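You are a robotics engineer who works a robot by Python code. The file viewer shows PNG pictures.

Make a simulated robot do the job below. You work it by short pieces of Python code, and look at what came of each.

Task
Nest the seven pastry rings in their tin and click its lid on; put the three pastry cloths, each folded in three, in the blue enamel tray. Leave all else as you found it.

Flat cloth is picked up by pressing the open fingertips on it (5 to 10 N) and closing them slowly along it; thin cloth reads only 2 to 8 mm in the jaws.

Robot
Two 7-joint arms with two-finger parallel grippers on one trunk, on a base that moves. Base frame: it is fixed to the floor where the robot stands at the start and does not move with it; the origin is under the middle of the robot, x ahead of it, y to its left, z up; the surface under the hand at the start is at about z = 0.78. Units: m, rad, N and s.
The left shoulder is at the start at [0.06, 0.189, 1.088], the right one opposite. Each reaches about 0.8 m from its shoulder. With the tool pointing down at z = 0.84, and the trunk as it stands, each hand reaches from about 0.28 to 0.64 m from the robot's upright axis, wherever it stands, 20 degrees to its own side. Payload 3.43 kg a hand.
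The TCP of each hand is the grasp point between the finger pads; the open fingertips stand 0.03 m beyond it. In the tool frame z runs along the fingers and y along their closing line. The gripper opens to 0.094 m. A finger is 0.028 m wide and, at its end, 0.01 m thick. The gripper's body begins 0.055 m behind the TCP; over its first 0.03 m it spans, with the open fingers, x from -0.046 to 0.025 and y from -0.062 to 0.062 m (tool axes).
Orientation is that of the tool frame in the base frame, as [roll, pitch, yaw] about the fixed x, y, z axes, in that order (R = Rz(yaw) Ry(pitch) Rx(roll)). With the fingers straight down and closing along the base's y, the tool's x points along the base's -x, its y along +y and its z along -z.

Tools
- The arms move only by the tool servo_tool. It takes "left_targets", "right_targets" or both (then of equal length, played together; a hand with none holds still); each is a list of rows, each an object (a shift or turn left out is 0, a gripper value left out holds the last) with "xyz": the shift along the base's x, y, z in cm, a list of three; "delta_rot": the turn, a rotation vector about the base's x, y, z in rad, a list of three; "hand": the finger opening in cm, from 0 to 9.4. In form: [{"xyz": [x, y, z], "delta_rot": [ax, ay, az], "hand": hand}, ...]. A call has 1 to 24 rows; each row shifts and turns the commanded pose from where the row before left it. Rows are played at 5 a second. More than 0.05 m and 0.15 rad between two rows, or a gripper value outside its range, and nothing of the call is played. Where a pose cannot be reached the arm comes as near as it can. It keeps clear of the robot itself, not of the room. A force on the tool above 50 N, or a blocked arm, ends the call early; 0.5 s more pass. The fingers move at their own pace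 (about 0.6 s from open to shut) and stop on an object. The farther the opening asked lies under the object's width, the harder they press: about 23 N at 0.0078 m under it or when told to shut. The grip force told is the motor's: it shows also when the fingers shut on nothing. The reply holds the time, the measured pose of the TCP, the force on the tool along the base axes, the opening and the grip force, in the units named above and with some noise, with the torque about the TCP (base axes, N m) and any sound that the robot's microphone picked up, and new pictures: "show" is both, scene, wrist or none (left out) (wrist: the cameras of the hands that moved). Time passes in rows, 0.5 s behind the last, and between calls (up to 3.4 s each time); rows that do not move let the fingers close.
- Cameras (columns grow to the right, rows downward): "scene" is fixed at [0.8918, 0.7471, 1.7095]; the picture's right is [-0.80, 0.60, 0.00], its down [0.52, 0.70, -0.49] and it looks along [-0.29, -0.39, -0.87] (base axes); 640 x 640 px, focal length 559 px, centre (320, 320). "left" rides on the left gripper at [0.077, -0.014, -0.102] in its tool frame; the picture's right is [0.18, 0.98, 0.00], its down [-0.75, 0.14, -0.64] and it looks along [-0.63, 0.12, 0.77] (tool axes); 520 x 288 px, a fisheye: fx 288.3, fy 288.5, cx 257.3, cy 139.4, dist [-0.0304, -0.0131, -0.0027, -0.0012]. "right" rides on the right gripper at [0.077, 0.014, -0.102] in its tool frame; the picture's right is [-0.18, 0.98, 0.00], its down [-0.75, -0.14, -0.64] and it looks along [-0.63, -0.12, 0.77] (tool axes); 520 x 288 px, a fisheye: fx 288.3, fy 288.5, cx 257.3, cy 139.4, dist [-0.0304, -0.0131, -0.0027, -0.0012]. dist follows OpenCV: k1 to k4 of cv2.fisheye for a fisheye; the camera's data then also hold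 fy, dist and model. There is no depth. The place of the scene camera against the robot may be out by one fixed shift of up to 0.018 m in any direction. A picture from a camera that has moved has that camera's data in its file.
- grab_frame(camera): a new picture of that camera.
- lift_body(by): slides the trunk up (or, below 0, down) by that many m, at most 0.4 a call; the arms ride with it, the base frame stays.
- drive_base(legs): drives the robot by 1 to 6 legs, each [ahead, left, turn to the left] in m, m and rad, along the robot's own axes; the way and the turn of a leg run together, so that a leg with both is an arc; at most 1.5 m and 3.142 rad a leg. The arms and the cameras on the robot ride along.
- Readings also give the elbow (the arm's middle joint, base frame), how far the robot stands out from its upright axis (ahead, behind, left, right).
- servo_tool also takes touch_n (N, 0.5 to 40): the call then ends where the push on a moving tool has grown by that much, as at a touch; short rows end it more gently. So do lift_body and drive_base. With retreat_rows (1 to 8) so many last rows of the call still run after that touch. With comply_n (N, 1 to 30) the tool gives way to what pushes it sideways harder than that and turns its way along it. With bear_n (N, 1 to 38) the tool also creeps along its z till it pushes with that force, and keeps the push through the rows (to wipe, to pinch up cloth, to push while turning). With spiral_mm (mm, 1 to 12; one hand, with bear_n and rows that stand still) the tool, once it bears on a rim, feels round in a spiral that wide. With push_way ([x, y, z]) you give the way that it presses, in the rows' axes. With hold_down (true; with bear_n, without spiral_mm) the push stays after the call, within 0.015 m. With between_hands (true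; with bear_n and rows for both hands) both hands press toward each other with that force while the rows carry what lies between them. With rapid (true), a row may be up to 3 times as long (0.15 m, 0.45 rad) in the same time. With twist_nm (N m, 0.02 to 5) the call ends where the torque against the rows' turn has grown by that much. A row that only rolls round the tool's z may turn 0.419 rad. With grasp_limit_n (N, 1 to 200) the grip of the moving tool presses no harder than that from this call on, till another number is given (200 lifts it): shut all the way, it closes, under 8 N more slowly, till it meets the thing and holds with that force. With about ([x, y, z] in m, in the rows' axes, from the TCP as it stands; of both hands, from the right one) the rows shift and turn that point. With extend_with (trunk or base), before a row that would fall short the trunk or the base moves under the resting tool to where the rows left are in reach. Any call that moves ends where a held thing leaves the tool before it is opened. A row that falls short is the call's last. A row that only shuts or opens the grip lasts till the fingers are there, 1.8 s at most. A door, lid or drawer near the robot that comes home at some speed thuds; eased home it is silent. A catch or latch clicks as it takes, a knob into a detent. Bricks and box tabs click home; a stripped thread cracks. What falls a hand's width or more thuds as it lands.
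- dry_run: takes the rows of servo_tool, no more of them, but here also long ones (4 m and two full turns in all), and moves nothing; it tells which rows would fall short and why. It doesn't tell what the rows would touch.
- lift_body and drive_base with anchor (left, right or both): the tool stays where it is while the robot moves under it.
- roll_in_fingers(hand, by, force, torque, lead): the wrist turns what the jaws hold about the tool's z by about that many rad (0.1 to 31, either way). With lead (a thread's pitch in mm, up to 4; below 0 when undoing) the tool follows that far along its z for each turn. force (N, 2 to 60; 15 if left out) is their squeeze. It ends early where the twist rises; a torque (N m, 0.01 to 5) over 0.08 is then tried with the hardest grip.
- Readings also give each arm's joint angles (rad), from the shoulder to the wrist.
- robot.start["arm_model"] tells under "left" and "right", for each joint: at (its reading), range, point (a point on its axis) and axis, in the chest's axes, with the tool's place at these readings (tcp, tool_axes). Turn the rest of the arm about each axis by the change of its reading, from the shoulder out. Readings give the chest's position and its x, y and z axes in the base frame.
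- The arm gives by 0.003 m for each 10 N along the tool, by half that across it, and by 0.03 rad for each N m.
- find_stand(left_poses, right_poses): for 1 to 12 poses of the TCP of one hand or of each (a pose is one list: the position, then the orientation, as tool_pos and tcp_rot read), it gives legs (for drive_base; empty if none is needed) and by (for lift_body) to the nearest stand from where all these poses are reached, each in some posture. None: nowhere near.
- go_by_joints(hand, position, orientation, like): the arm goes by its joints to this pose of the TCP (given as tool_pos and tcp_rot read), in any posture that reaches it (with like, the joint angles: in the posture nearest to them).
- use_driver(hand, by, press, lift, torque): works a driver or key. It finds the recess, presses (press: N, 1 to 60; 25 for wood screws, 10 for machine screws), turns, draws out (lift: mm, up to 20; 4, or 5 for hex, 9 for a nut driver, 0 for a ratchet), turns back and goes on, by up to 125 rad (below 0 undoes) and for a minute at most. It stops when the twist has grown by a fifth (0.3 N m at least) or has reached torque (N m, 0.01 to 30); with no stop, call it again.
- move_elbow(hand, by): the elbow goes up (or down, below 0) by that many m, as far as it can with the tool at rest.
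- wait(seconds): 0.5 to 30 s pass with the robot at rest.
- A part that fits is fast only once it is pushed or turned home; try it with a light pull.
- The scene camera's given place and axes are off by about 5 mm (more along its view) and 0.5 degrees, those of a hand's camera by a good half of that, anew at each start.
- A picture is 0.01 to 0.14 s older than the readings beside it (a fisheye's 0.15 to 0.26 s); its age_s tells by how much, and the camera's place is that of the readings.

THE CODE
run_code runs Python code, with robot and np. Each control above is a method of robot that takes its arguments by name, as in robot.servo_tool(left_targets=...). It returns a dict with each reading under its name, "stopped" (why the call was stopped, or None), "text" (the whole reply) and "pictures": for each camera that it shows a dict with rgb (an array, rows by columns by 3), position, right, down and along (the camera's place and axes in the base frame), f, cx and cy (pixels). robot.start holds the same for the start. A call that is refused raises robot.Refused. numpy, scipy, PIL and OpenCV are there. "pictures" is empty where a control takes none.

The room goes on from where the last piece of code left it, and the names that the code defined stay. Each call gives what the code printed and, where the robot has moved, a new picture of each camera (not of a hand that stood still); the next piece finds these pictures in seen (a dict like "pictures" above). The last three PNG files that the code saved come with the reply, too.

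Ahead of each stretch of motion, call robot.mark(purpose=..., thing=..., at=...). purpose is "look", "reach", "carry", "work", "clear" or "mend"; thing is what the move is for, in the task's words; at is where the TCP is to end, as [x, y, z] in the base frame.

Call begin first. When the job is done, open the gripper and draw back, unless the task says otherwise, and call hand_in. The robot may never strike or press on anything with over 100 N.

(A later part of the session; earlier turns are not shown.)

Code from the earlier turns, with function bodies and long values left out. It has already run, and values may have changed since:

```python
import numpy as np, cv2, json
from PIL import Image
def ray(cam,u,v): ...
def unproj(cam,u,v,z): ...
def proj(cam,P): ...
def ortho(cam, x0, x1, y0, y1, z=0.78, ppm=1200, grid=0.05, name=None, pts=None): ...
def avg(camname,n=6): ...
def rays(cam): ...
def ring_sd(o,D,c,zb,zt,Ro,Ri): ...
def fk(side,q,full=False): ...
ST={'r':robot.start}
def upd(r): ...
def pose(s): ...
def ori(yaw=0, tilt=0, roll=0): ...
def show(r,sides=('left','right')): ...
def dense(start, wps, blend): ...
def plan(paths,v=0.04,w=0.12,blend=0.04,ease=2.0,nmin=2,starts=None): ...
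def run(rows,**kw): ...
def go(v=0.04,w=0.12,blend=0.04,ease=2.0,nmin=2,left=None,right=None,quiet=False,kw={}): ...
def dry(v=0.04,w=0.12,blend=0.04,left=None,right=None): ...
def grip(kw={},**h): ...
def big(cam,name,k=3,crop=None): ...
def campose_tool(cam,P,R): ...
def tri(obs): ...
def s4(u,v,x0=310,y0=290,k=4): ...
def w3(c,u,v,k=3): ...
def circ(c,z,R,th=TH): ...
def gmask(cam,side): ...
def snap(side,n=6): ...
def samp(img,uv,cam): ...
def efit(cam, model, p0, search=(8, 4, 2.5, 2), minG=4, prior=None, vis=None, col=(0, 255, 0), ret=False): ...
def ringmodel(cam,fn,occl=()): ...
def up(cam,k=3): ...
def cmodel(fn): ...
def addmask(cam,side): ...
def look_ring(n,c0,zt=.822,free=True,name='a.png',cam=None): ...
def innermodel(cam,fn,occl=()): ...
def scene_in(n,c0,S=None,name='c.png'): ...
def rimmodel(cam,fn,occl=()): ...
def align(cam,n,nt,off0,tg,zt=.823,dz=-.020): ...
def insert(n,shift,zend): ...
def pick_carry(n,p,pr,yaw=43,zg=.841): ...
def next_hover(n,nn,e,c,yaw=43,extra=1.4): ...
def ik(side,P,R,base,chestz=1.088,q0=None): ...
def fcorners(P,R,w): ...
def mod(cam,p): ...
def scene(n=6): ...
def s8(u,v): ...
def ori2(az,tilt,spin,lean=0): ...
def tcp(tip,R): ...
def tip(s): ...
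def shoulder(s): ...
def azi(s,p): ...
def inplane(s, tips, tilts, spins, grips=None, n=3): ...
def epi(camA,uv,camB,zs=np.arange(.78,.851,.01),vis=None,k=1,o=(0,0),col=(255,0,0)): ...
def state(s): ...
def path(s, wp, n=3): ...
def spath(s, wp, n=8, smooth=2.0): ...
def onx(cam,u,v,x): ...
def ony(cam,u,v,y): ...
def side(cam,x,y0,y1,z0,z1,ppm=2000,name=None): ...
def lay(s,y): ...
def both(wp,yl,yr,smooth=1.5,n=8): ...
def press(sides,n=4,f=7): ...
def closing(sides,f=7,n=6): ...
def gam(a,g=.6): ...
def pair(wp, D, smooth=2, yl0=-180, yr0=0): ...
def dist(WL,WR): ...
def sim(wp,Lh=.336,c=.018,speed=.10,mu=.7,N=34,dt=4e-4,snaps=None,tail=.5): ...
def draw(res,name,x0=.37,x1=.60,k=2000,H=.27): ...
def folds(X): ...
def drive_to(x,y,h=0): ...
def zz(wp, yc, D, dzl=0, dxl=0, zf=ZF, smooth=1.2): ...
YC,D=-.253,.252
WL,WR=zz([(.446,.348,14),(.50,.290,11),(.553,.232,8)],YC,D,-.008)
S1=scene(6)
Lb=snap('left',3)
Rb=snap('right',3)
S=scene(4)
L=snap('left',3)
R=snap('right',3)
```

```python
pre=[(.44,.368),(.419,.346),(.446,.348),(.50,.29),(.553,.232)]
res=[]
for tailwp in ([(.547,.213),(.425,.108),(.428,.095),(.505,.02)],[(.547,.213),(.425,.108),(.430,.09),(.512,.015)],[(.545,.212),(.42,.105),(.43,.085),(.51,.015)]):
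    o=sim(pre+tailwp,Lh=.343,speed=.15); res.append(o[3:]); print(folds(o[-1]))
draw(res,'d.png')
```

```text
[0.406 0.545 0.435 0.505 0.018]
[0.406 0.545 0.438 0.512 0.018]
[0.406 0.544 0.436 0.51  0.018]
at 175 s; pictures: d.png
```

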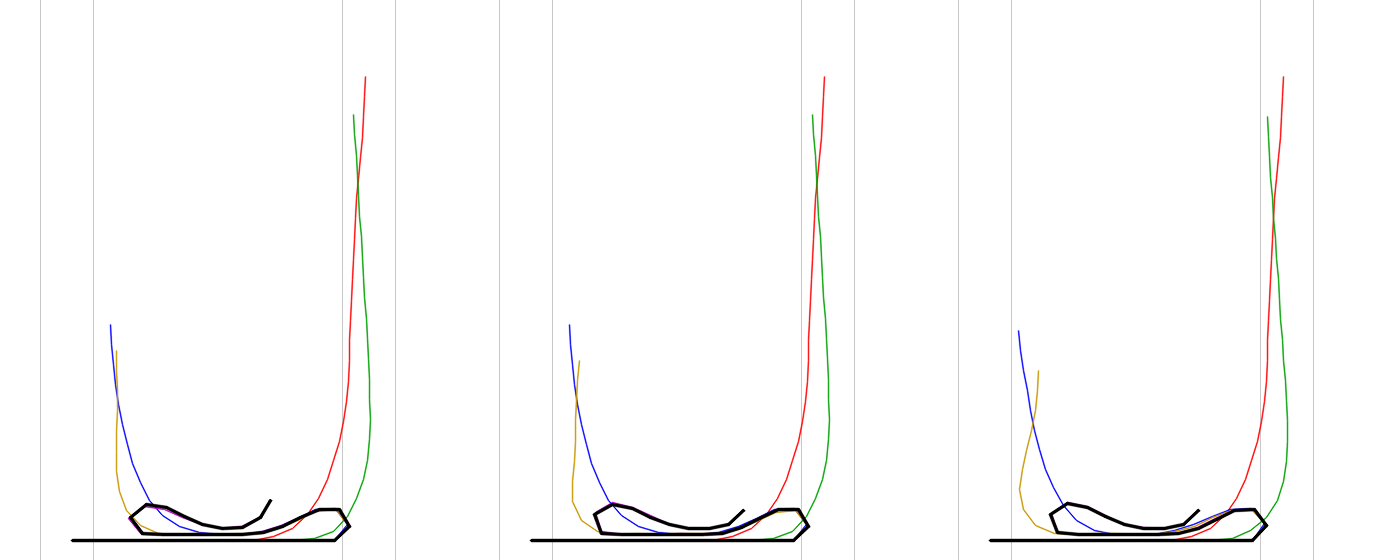

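```python
WL,WR=zz([(0.551,0.211,7),(0.49,0.157,5),(0.427,0.100,3)],YC,D,dzl=-.008)
dry(left=WL,right=WR)
robot.mark(purpose='work',thing='white pastry cloth, folded in three into the tray',at=[0.427,-0.379,0.914])
r=go(left=WL,right=WR,blend=0,v=.013,ease=2)
S=scene(4); big(S,'s.png',4,crop=(120,30,320,210))
L=snap('left',3); R=snap('right',3)
big(np.vstack([L['rgb'],R['rgb']]),'w.png',2)
print(tip('left'),tip('right'))
```

```text
N 7 every row is in reach
rows 17
t 179.0 stopped: None base [0.0797, -0.2489, -0.006] chest z 1.2087
  left [0.4255, -0.1257, 0.9059] yaw/tilt/roll [-90.1   0.5   2.8] F [0.2, -0.3, 0.2] w 0.0022 g 12.4
  right [0.4257, -0.3793, 0.914] yaw/tilt/roll [89.9  0.5 -2.6] F [-0.2, 0.7, 0.4] w 0.0015 g 18.5
  * left joints allow a turn about the tool's z of [4.538, -6.283]
  * right joints allow a turn about the tool's z of [6.283, -1.571]
[ 0.42695672 -0.12597229  0.87593663] [ 0.42706763 -0.37903193  0.88403239]
at 179 s; pictures: scene, right, left, s.png, w.png
```

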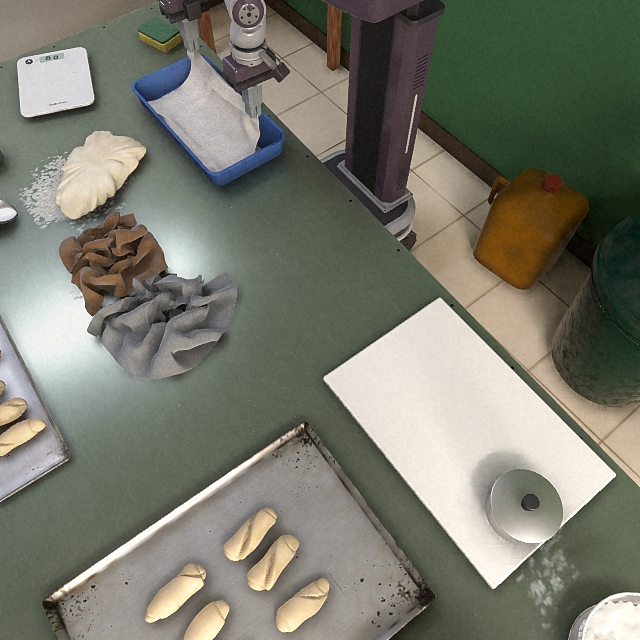

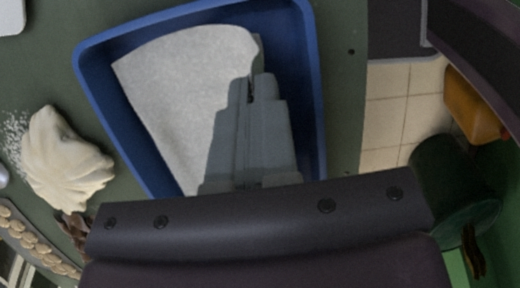

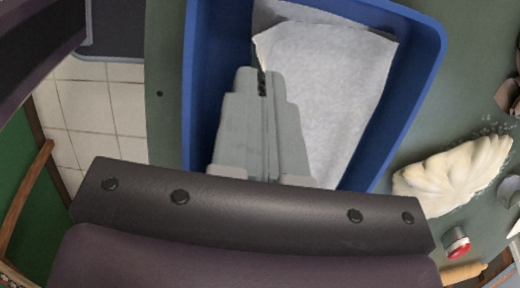

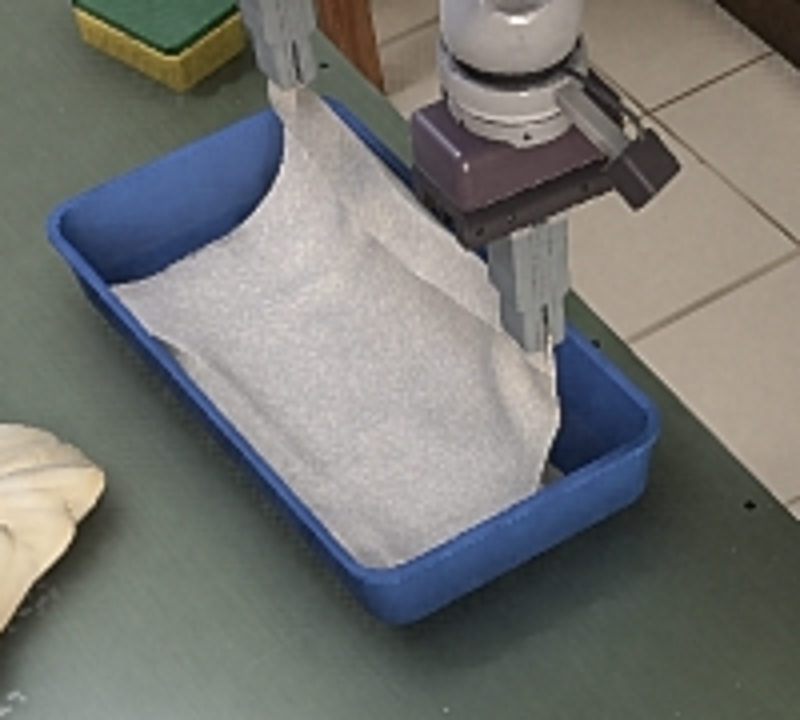

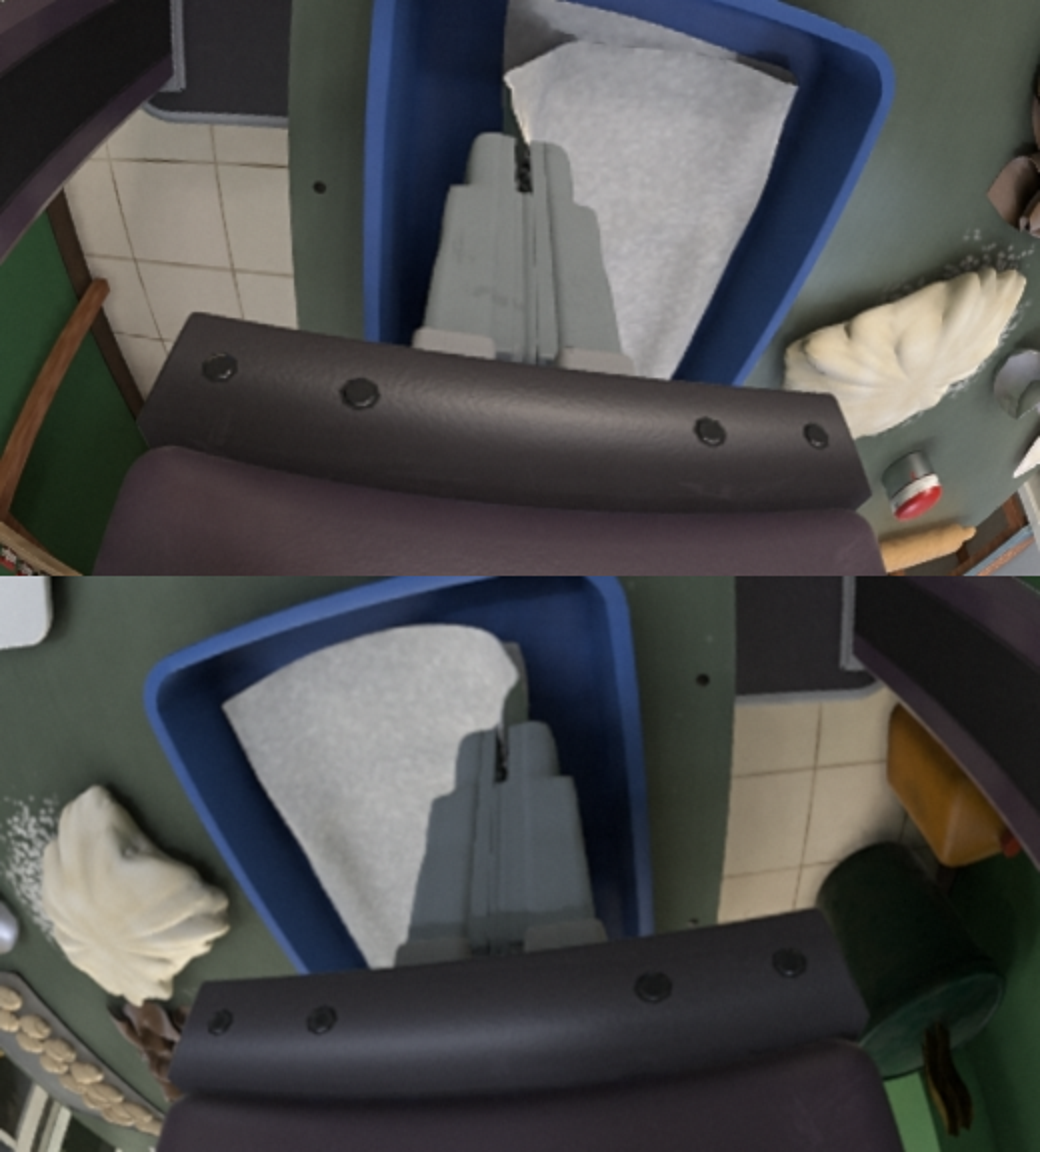

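```python
a=ortho(L,0.38,0.62,-0.30,-0.03,z=0.792,ppm=2200,grid=.02); b=ortho(R,0.38,0.62,-0.46,-0.20,z=0.792,ppm=2200,grid=.02)
Image.fromarray(np.hstack([a,b])).save('o.png')
for z in (0.786,0.795,0.805):
    print(z,'L fold',unproj(L,797/2,85/2,z),'L hem',unproj(L,510/2,10/2,z),'R fold',unproj(R,223/2,(705-576)/2,z),'R hem',unproj(R,519/2,(644-576)/2,z))
```

```text
0.786 L fold [ 0.55642471 -0.10221267  0.786     ] L hem [ 0.42544465 -0.10032035  0.786     ] R fold [ 0.57507973 -0.38158107  0.786     ] R hem [ 0.42917651 -0.3779764   0.786     ]
0.795 L fold [ 0.55031992 -0.09996727  0.795     ] L hem [ 0.42470545 -0.09815247  0.795     ] R fold [ 0.56839674 -0.38457787  0.795     ] R hem [ 0.42826044 -0.38111567  0.795     ]
0.805 L fold [ 0.54353682 -0.09747238  0.805     ] L hem [ 0.42388412 -0.09574372  0.805     ] R fold [ 0.56097119 -0.38790764  0.805     ] R hem [ 0.42724259 -0.38460375  0.805     ]
at 179 s; pictures: o.png
```

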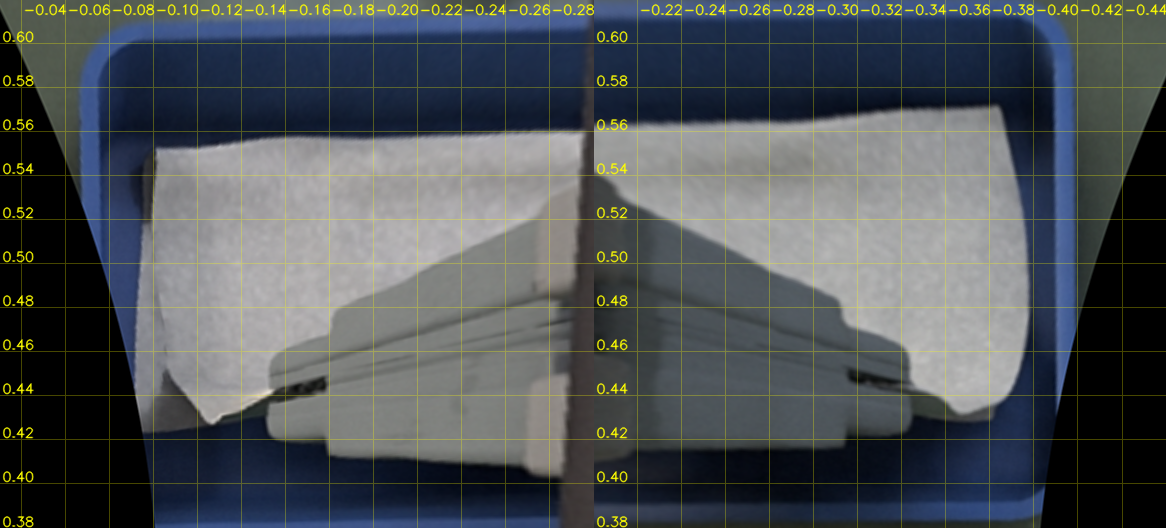

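```python
WL,WR=zz([(0.428,0.085,3,0),(0.468,0.060,6,.5),(0.507,0.030,10,1)],YC,D,dzl=-.008,dxl=-.008,smooth=2)
robot.mark(purpose='work',thing='white pastry cloth, folded in three into the tray',at=[0.502,-0.379,0.844])
r=go(left=WL,right=WR,blend=0,v=.011,ease=2)
S=scene(4); big(S,'s.png',4,crop=(120,30,320,210))
L=snap('left',3); R=snap('right',3)
big(np.vstack([L['rgb'],R['rgb']]),'w.png',2)
print(tip('left'),tip('right'))
```

```text
rows 12
t 182.1 stopped: None base [0.0797, -0.2489, -0.006] chest z 1.2087
  left [0.4932, -0.1263, 0.8431] yaw/tilt/roll [-90.    1.9   9.7] F [0.9, -0.4, 0.1] w 0.0022 g 13.2
  right [0.5022, -0.3805, 0.8435] yaw/tilt/roll [90.3  1.6 -9.8] F [-0.2, 0.4, 0.5] w 0.0015 g 18.6
  * left joints allow a turn about the tool's z of [4.363, -6.283]
  * right joints allow a turn about the tool's z of [4.363, -1.571]
[ 0.49826362 -0.12727459  0.81354649] [ 0.50728896 -0.37964788  0.81394706]
at 182 s; pictures: scene, right, left, s.png, w.png
```

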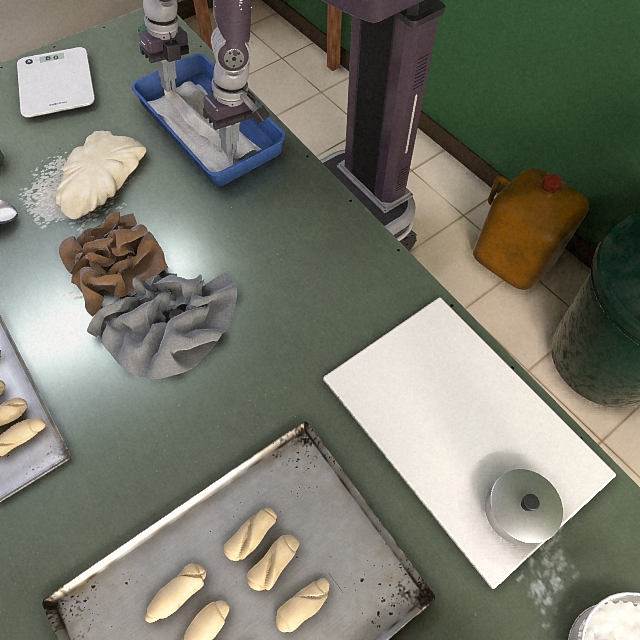

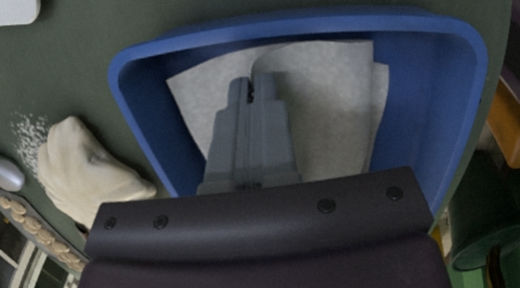

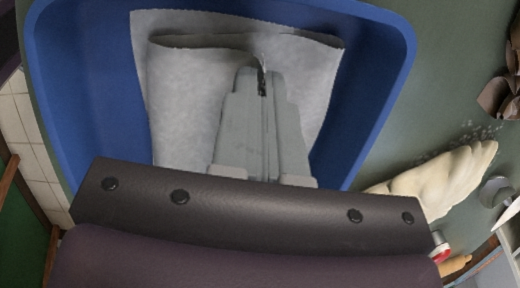

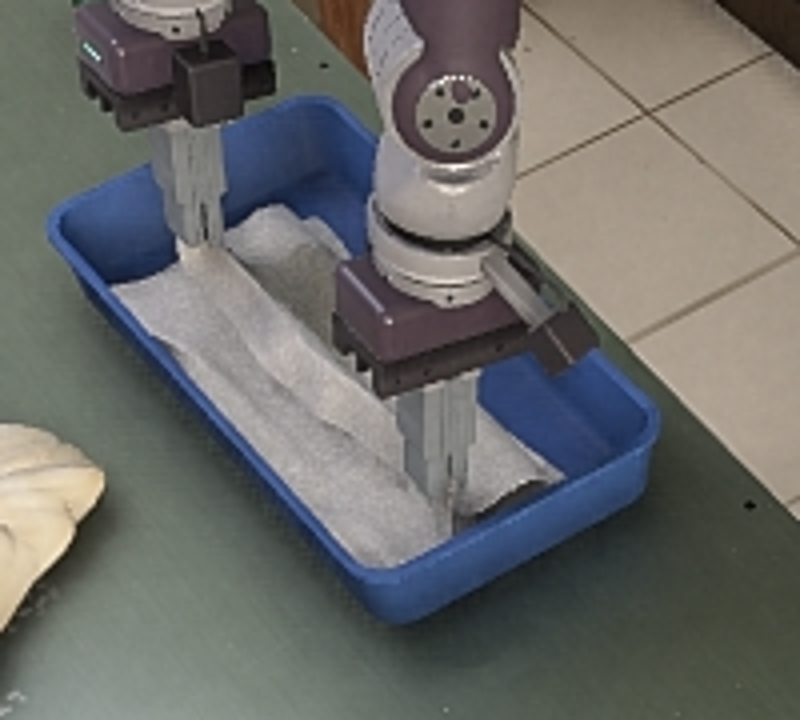

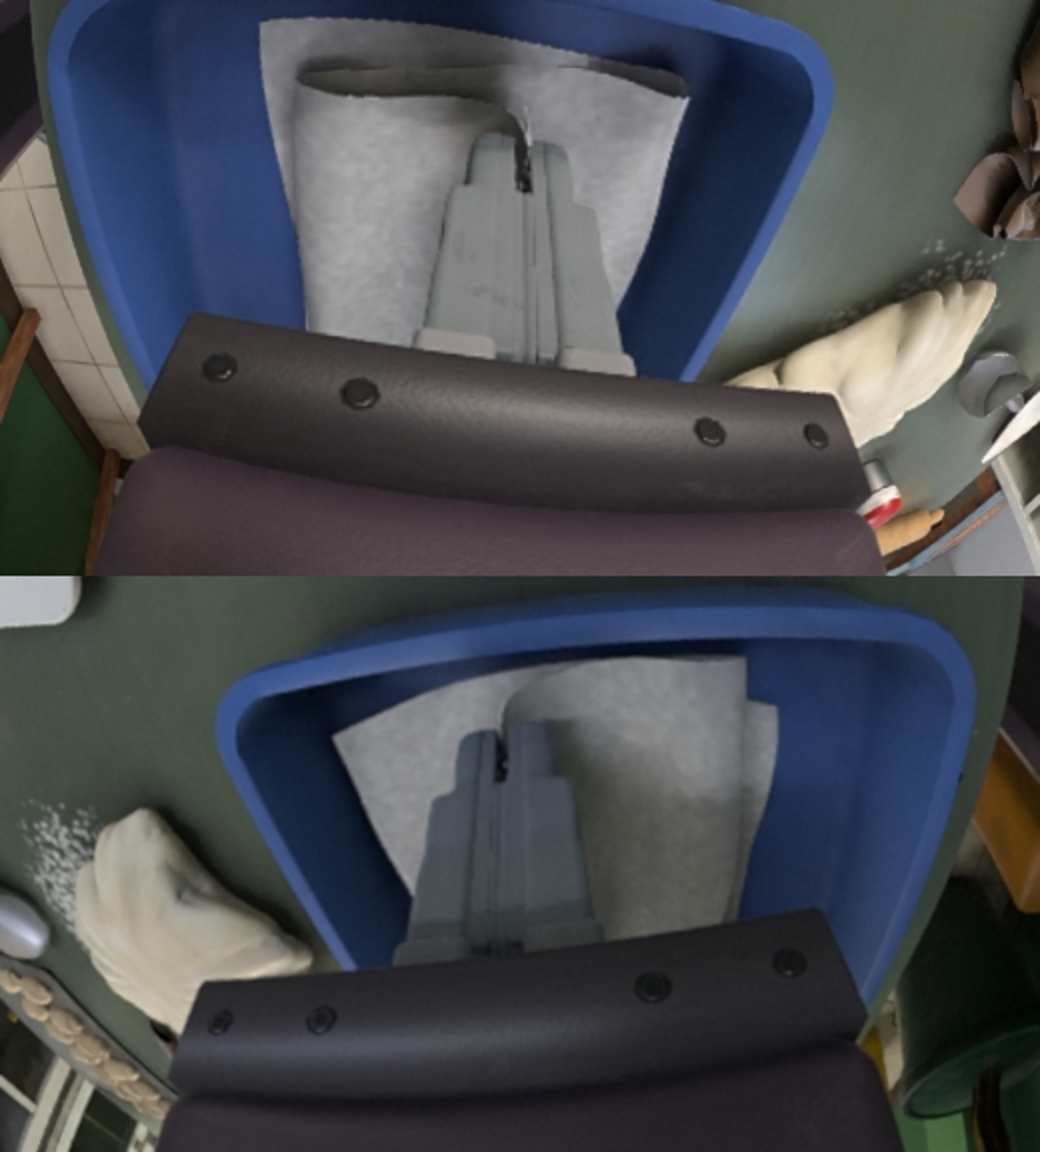

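```python
S=scene(16)
im=Image.fromarray(S['rgb']).crop((140,65,260,180)).resize((1080,1035),Image.LANCZOS); a=np.array(im).astype(float); a=np.clip((a-70)*1.9,0,255).astype(np.uint8)
for s in('left','right'):
    u=proj(S,np.array(tip(s))[None])[0]; cv2.drawMarker(a,(int((u[0]-140)*9),int((u[1]-65)*9)),(255,0,0),cv2.MARKER_CROSS,14,1)
for dz,c in((-.02,(0,255,0)),(0,(255,0,0)),(.02,(0,0,255))):
    P=np.linspace(tip('left'),tip('right'),12)+[0,0,dz]
    for u in proj(S,P): cv2.circle(a,(int((u[0]-140)*9),int((u[1]-65)*9)),2,c,-1)
Image.fromarray(a).save('s.png')
L=snap('left',8); R=snap('right',8)
big(np.hstack([L['rgb'][20:120,200:320],R['rgb'][20:120,190:310]]),'w.png',5)
```

```text
at 182 s; pictures: s.png, w.png
```

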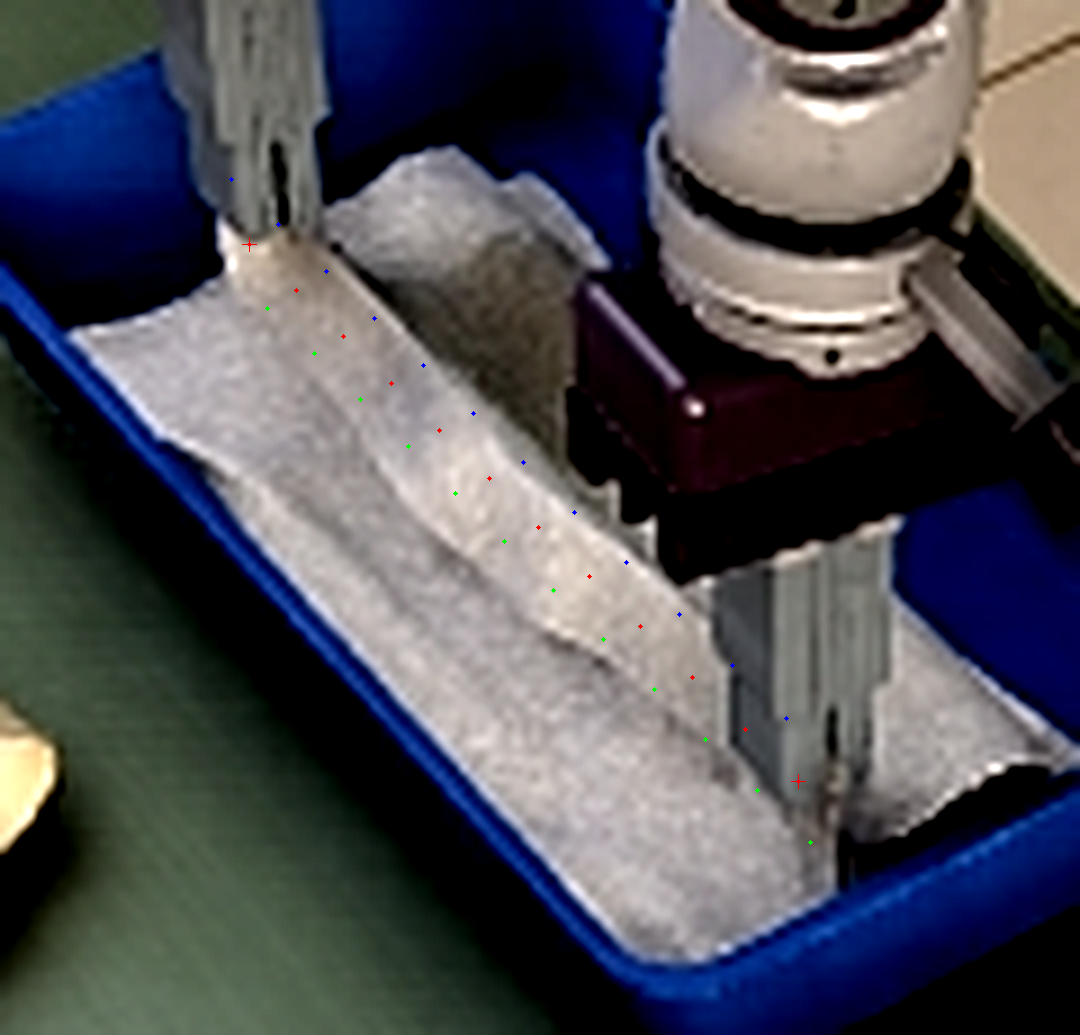

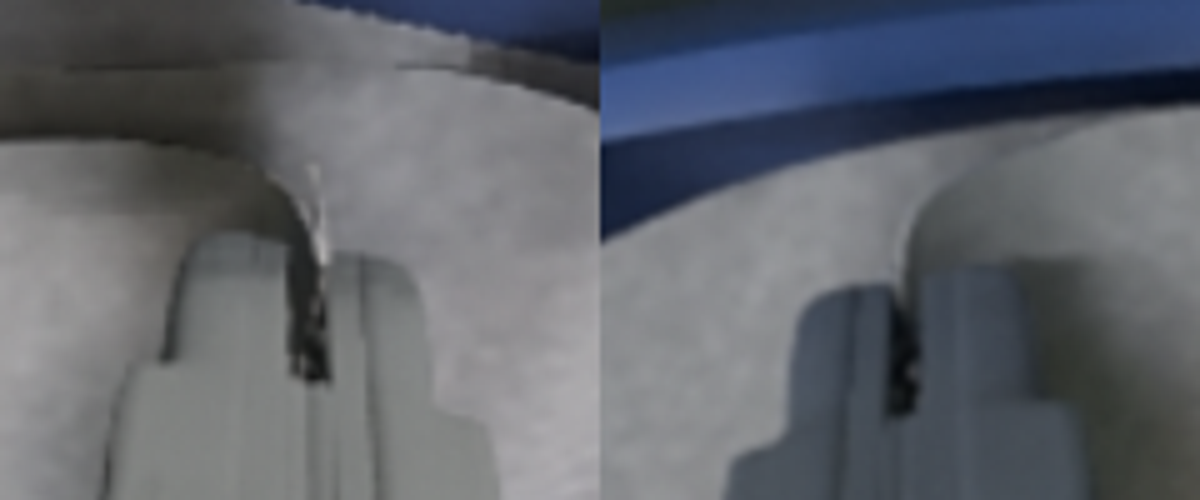

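```python
for z in (0.786,0.792,0.798):
    print(z,'L hem',unproj(L,261/2,22/2,z).round(3),'f1',unproj(L,689/2,97/2,z).round(3),'f2',unproj(L,299/2,78/2,z).round(3),'| R hem',unproj(R,778/2,(707-576)/2,z).round(3),'f1',unproj(R,334/2,(738-576)/2,z).round(3),'f2',unproj(R,746/2,(658-576)/2,z).round(3))
L0=dict(L);R0=dict(R)
print(ST['r']['left_joint angles'],ST['r']['right_joint angles'])
for s,c,u,v in (('left',L,200+315/5,20+168/5),):
    for z in (.79,.795,.80,.805,.81): print(unproj(c,u,v,z).round(3))
a=ortho(L,0.38,0.62,-0.26,-0.03,z=0.792,ppm=2400,grid=.02); b=ortho(R,0.38,0.62,-0.46,-0.24,z=0.792,ppm=2400,grid=.02)
Image.fromarray(np.hstack([a,b])).save('o.png')
```

```text
0.786 L hem [ 0.427 -0.095  0.786] f1 [ 0.557 -0.105  0.786] f2 [ 0.439 -0.112  0.786] | R hem [ 0.431 -0.378  0.786] f1 [ 0.576 -0.378  0.786] f2 [ 0.441 -0.394  0.786]
0.792 L hem [ 0.429 -0.093  0.792] f1 [ 0.553 -0.103  0.792] f2 [ 0.44  -0.109  0.792] | R hem [ 0.432 -0.381  0.792] f1 [ 0.571 -0.382  0.792] f2 [ 0.442 -0.397  0.792]
0.798 L hem [ 0.43  -0.091  0.798] f1 [ 0.55  -0.1    0.798] f2 [ 0.441 -0.107  0.798] | R hem [ 0.434 -0.385  0.798] f1 [ 0.567 -0.385  0.798] f2 [ 0.443 -0.399  0.798]
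[-0.19, 0.56, 1.028, 1.374, -0.209, 0.005, -1.168] [-0.15, 0.998, 0.223, 1.911, -0.01, -0.164, -1.414]
[ 0.504 -0.115  0.79 ]
[ 0.503 -0.112  0.795]
[ 0.502 -0.11   0.8  ]
[ 0.5   -0.108  0.805]
[ 0.499 -0.106  0.81 ]
at 182 s; pictures: o.png
```

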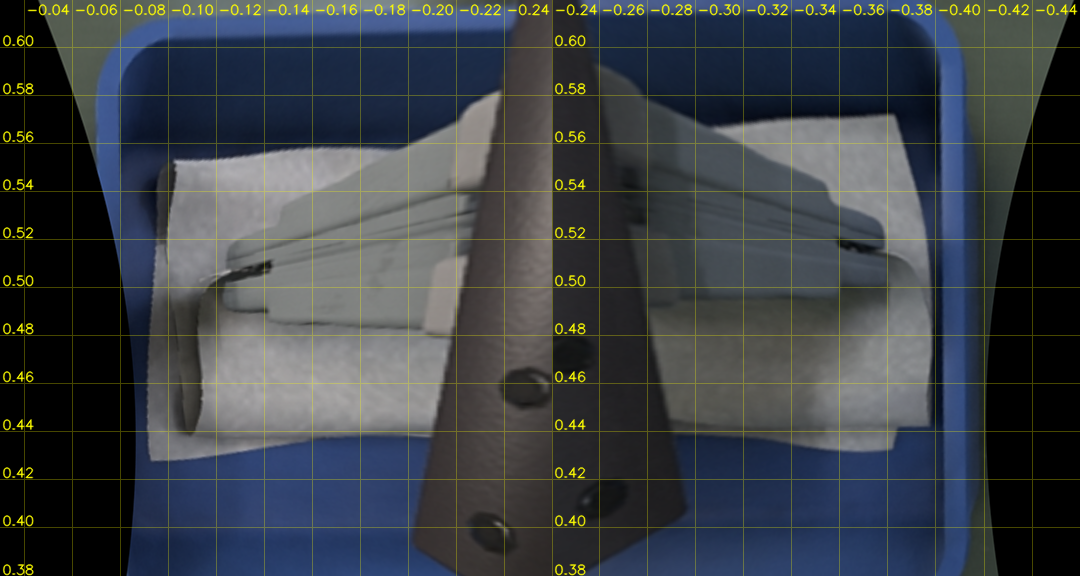

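```python
WL,WR=zz([(0.504,0.020,11,1),(0.499,0.010,1,1)],YC,D,dzl=-.008,dxl=-.008,smooth=1.5)
dry(left=WL,right=WR)
robot.mark(purpose='work',thing='white pastry cloth, folded in three into the tray',at=[0.499,-0.379,0.824])
r=go(left=WL,right=WR,blend=0,v=.008,w=.05,ease=1.5)
S=scene(8); big(S,'s.png',7,crop=(135,55,285,195))
L=snap('left',4); R=snap('right',4)
big(np.vstack([L['rgb'][0:170,110:400],R['rgb'][0:170,130:420]]),'w.png',3.2)
print(tip('left'),tip('right'))
```

```text
N 4 every row is in reach
rows 7
t 184.4 stopped: None base [0.0796, -0.2489, -0.006] chest z 1.2114
  left [0.4905, -0.1271, 0.8247] yaw/tilt/roll [-90.    0.1   1.2] F [0.3, -0.3, 0.6] w 0.0022 g 12.6
  right [0.4978, -0.3787, 0.8246] yaw/tilt/roll [90.1 -0.  -1.4] F [-0.1, 0.9, 0.9] w 0.0015 g 19.3
  * left joints allow a turn about the tool's z of [1.92, -4.538]
  * right joints allow a turn about the tool's z of [4.538, -1.745]
[ 0.49111775 -0.12715986  0.79470642] [ 0.4985377  -0.37869867  0.79460907]
at 184 s; pictures: scene, right, left, s.png, w.png
```

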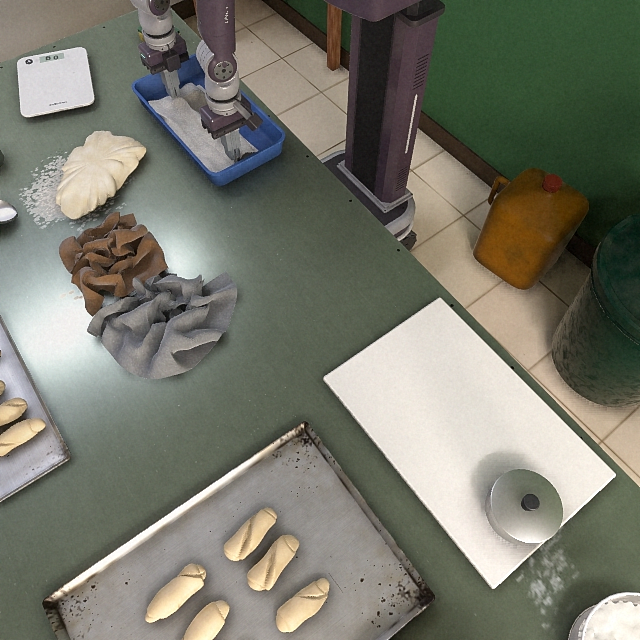

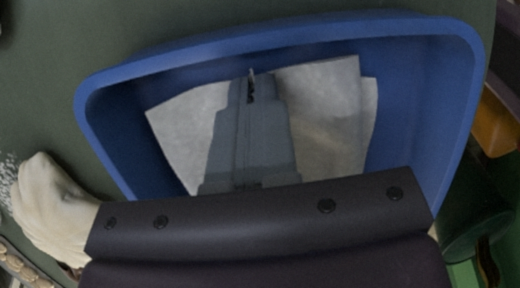

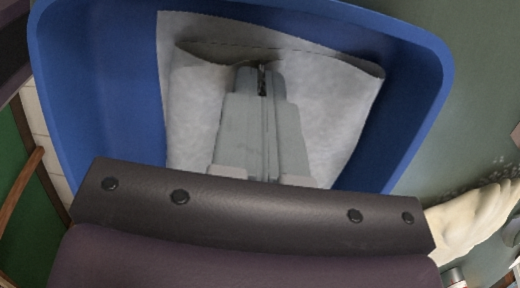

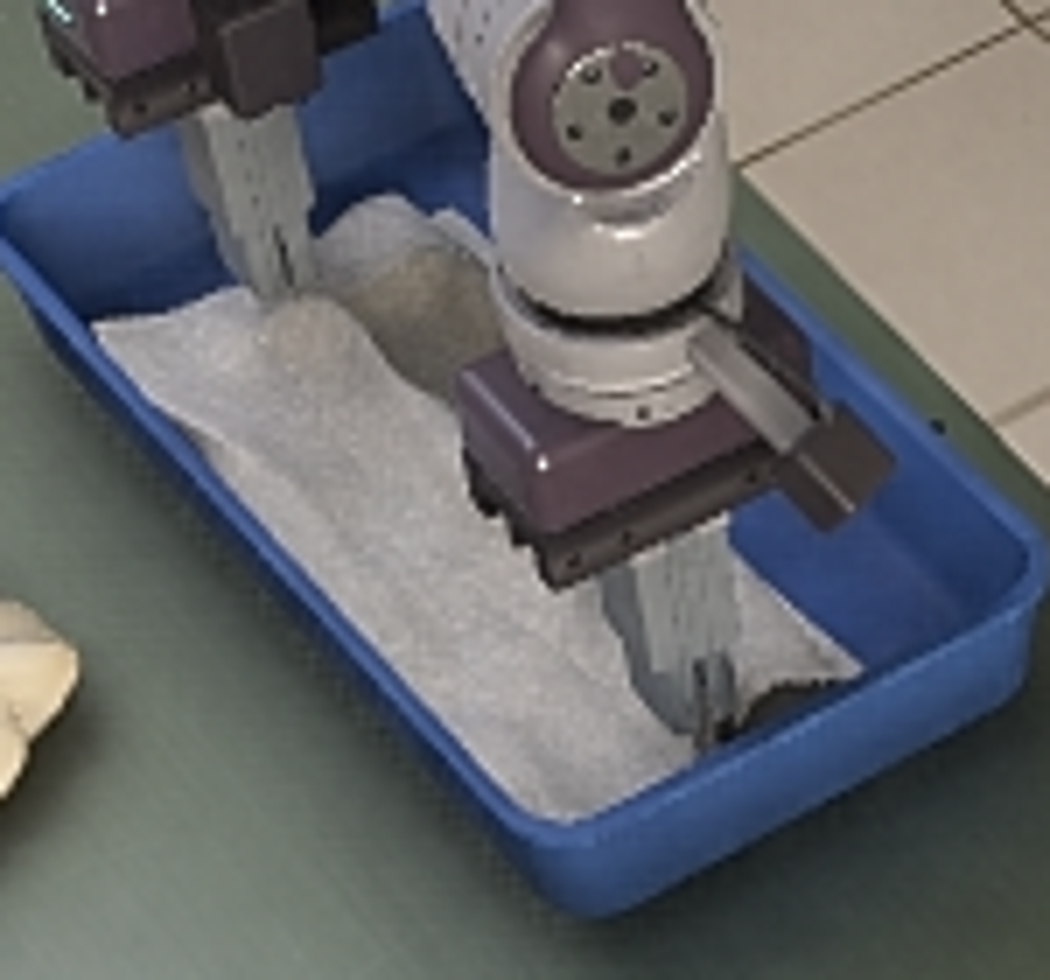

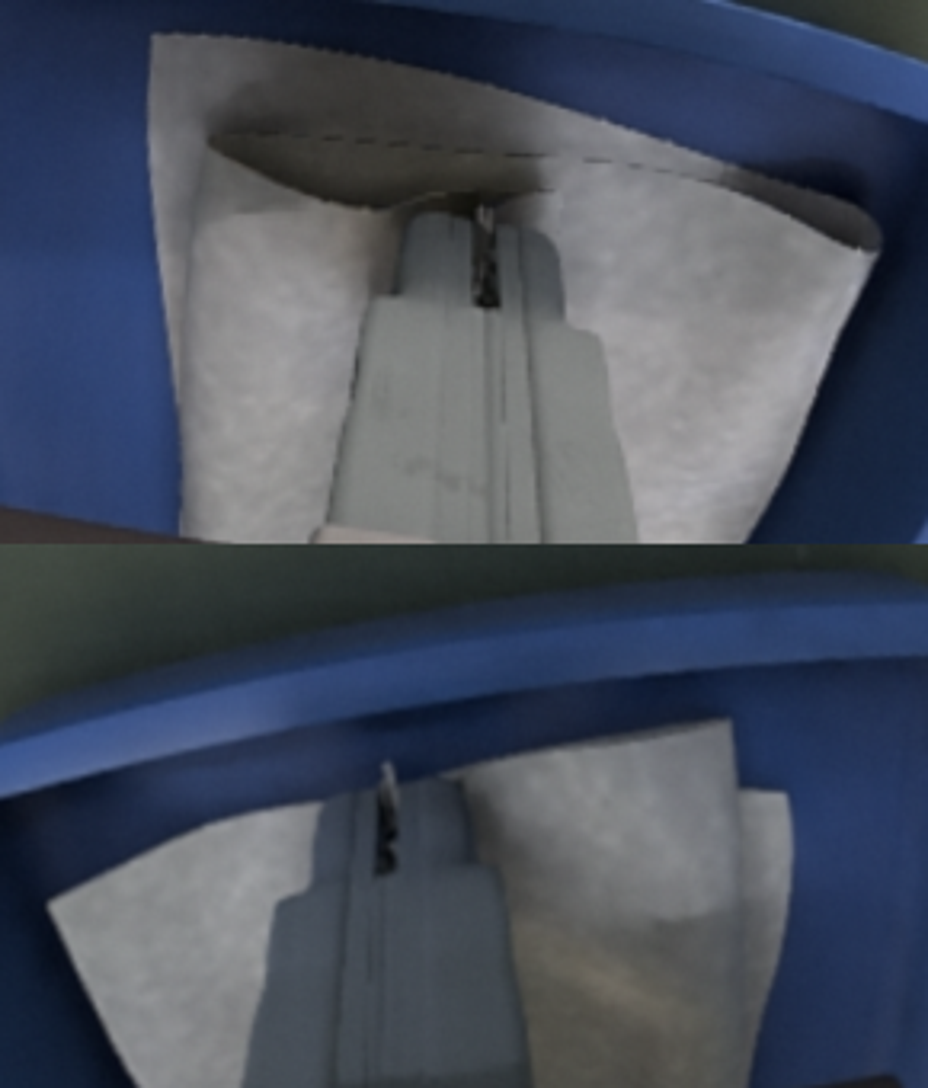

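```python
robot.mark(purpose='work',thing='white pastry cloth: smooth its top edge flat',at=[0.521,-0.379,0.82])
rows=[{},{},{}]; last=0.2
for w_ in (1.3,2.0,2.7,3.4,4.0,4.6):
    rows.append({'xyz':[round((w_-last)/2,2),0,0],'hand':w_}); last=w_
rows.append({})
r=run({'left':rows,'right':rows},bear_n=2.5); show(r,('left','right'))
S=scene(8); big(S,'s.png',7,crop=(135,55,285,195))
L=snap('left',4); R=snap('right',4)
big(np.vstack([L['rgb'][0:190,90:420],R['rgb'][0:190,110:440]]),'w.png',3)
print(tip('left'),tip('right'))
```

```text
t 186.7 stopped: None base [0.0797, -0.2489, -0.006] chest z 1.2113
  left [0.5126, -0.1272, 0.8189] yaw/tilt/roll [-90.    0.1   0.8] F [0.4, -0.2, 0.4] w 0.0465 g 0.1
  right [0.52, -0.3783, 0.8207] yaw/tilt/roll [90.1  0.1 -0.9] F [-0.2, 0.1, 0.2] w 0.0459 g 0.1
  * left joints allow a turn about the tool's z of [1.571, -4.363]
  * right joints allow a turn about the tool's z of [4.363, -1.571]
[ 0.51300777 -0.12722991  0.78890279] [ 0.52046771 -0.37826916  0.79070366]
at 187 s; pictures: scene, right, left, s.png, w.png
```

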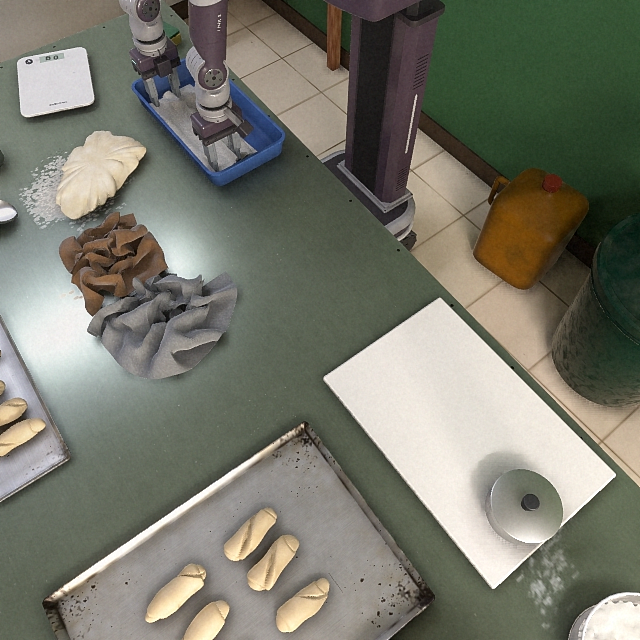

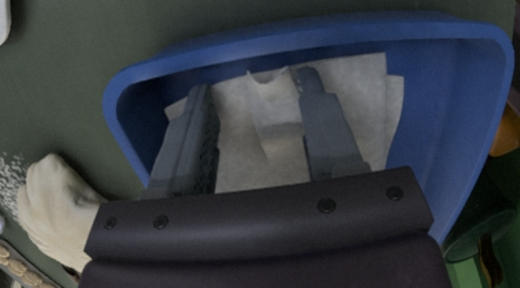

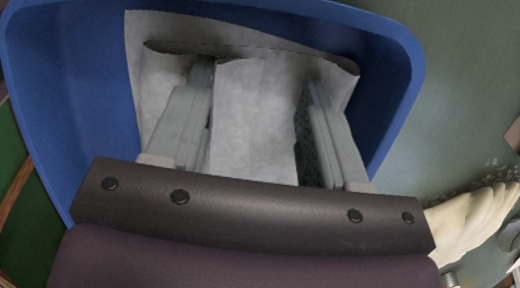

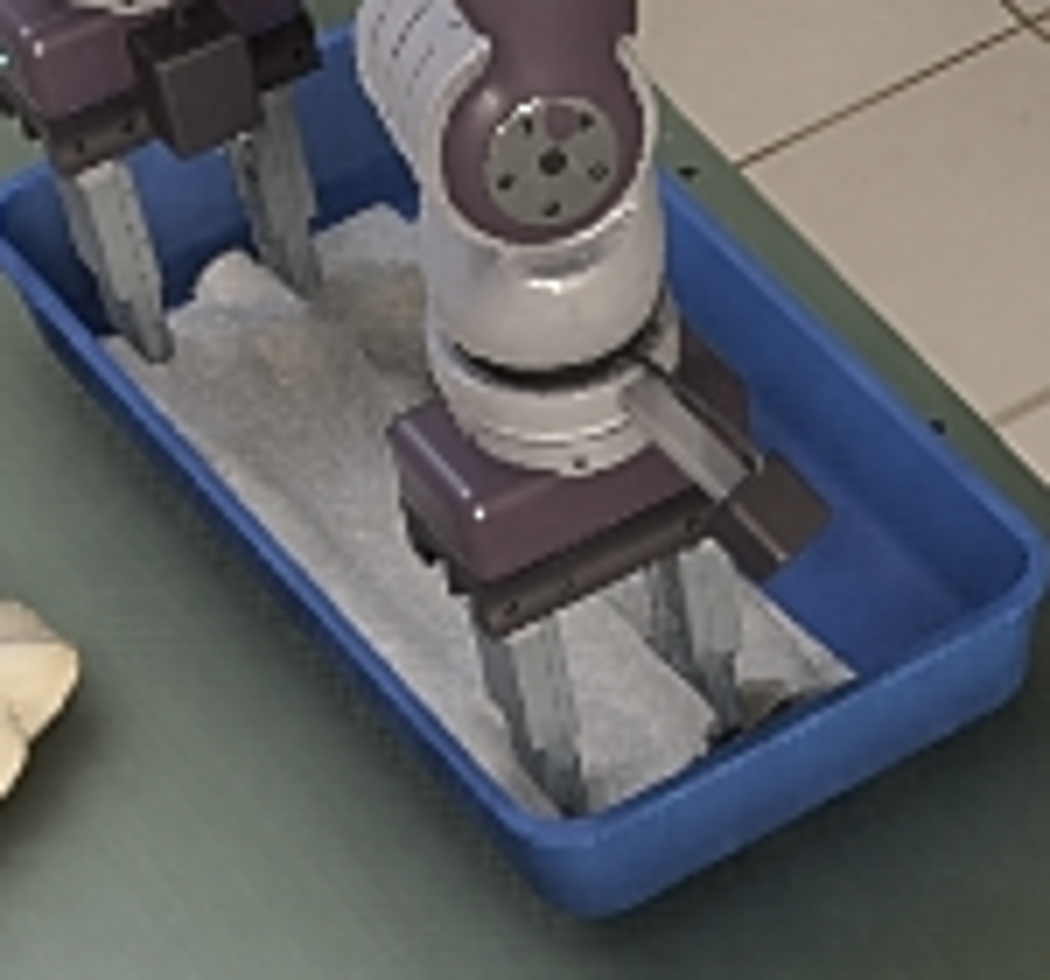

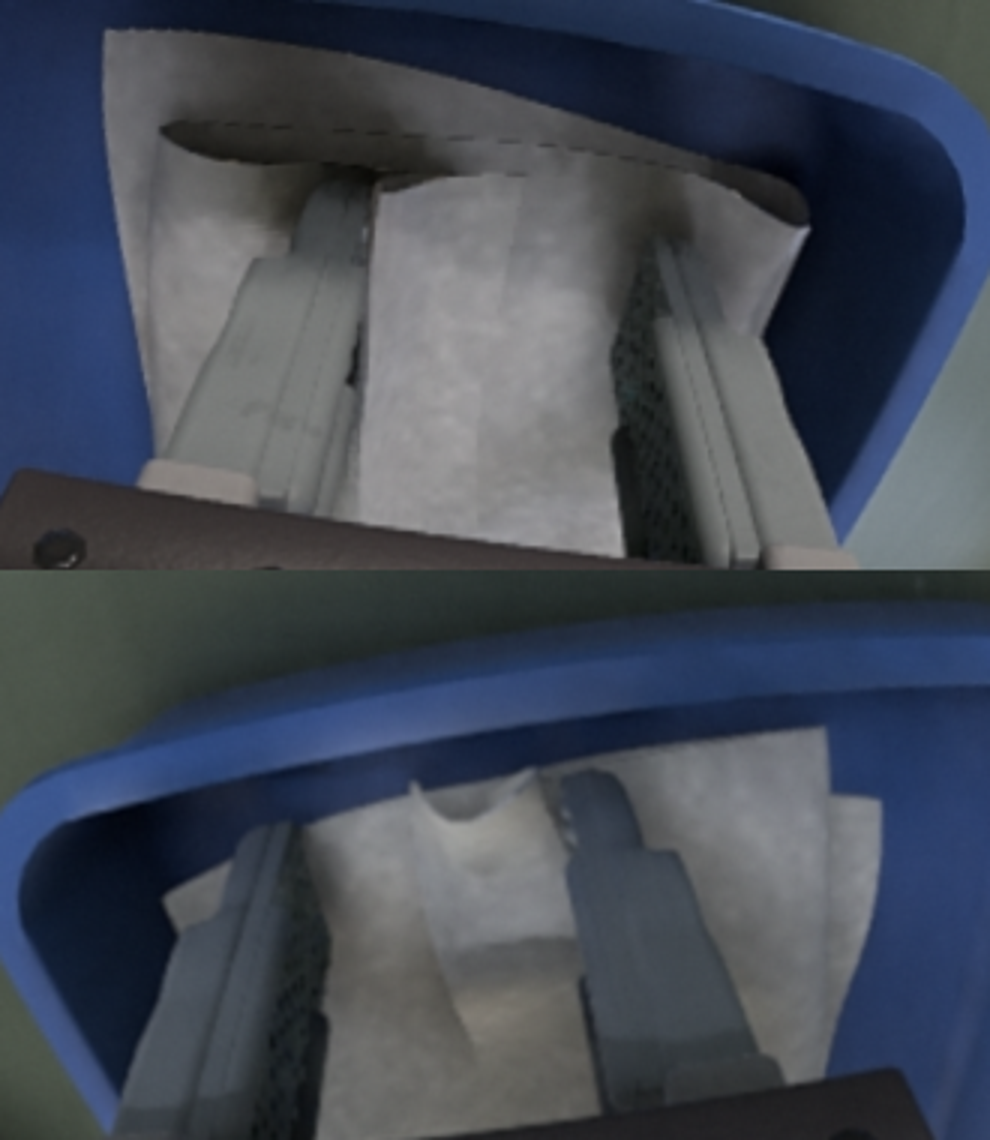

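```python
robot.mark(purpose='clear',thing='white pastry cloth',at=[0.52,-0.378,0.85])
WL,WR=zz([(0.521,0.034,0,1)],YC,D,dxl=-.008,smooth=0)
r=go(left=WL,right=WR,blend=0,v=.012,w=.05,ease=1.5)
S=scene(8); big(S,'s.png',7,crop=(135,55,285,195))
L2=snap('left',6); R2=snap('right',6)
big(np.vstack([L2['rgb'][0:190,90:420],R2['rgb'][0:190,110:440]]),'w.png',3)
print(tip('left'),tip('right'))
```

```text
rows 4
t 188.0 stopped: None base [0.0797, -0.2489, -0.006] chest z 1.2113
  left [0.5128, -0.1267, 0.849] yaw/tilt/roll [-90.    0.2   0.1] F [0.5, -0.3, 0.4] w 0.0465 g 0.2
  right [0.5215, -0.3793, 0.8472] yaw/tilt/roll [90.1  0.1 -0.3] F [-0.6, 0.2, 0.3] w 0.0459 g 0.0
  * left joints allow a turn about the tool's z of [1.571, -4.363]
  * right joints allow a turn about the tool's z of [4.363, -1.571]
[ 0.5128478  -0.12678999  0.81900017] [ 0.52163767 -0.37923975  0.81720038]
at 188 s; pictures: scene, right, left, s.png, w.png
```

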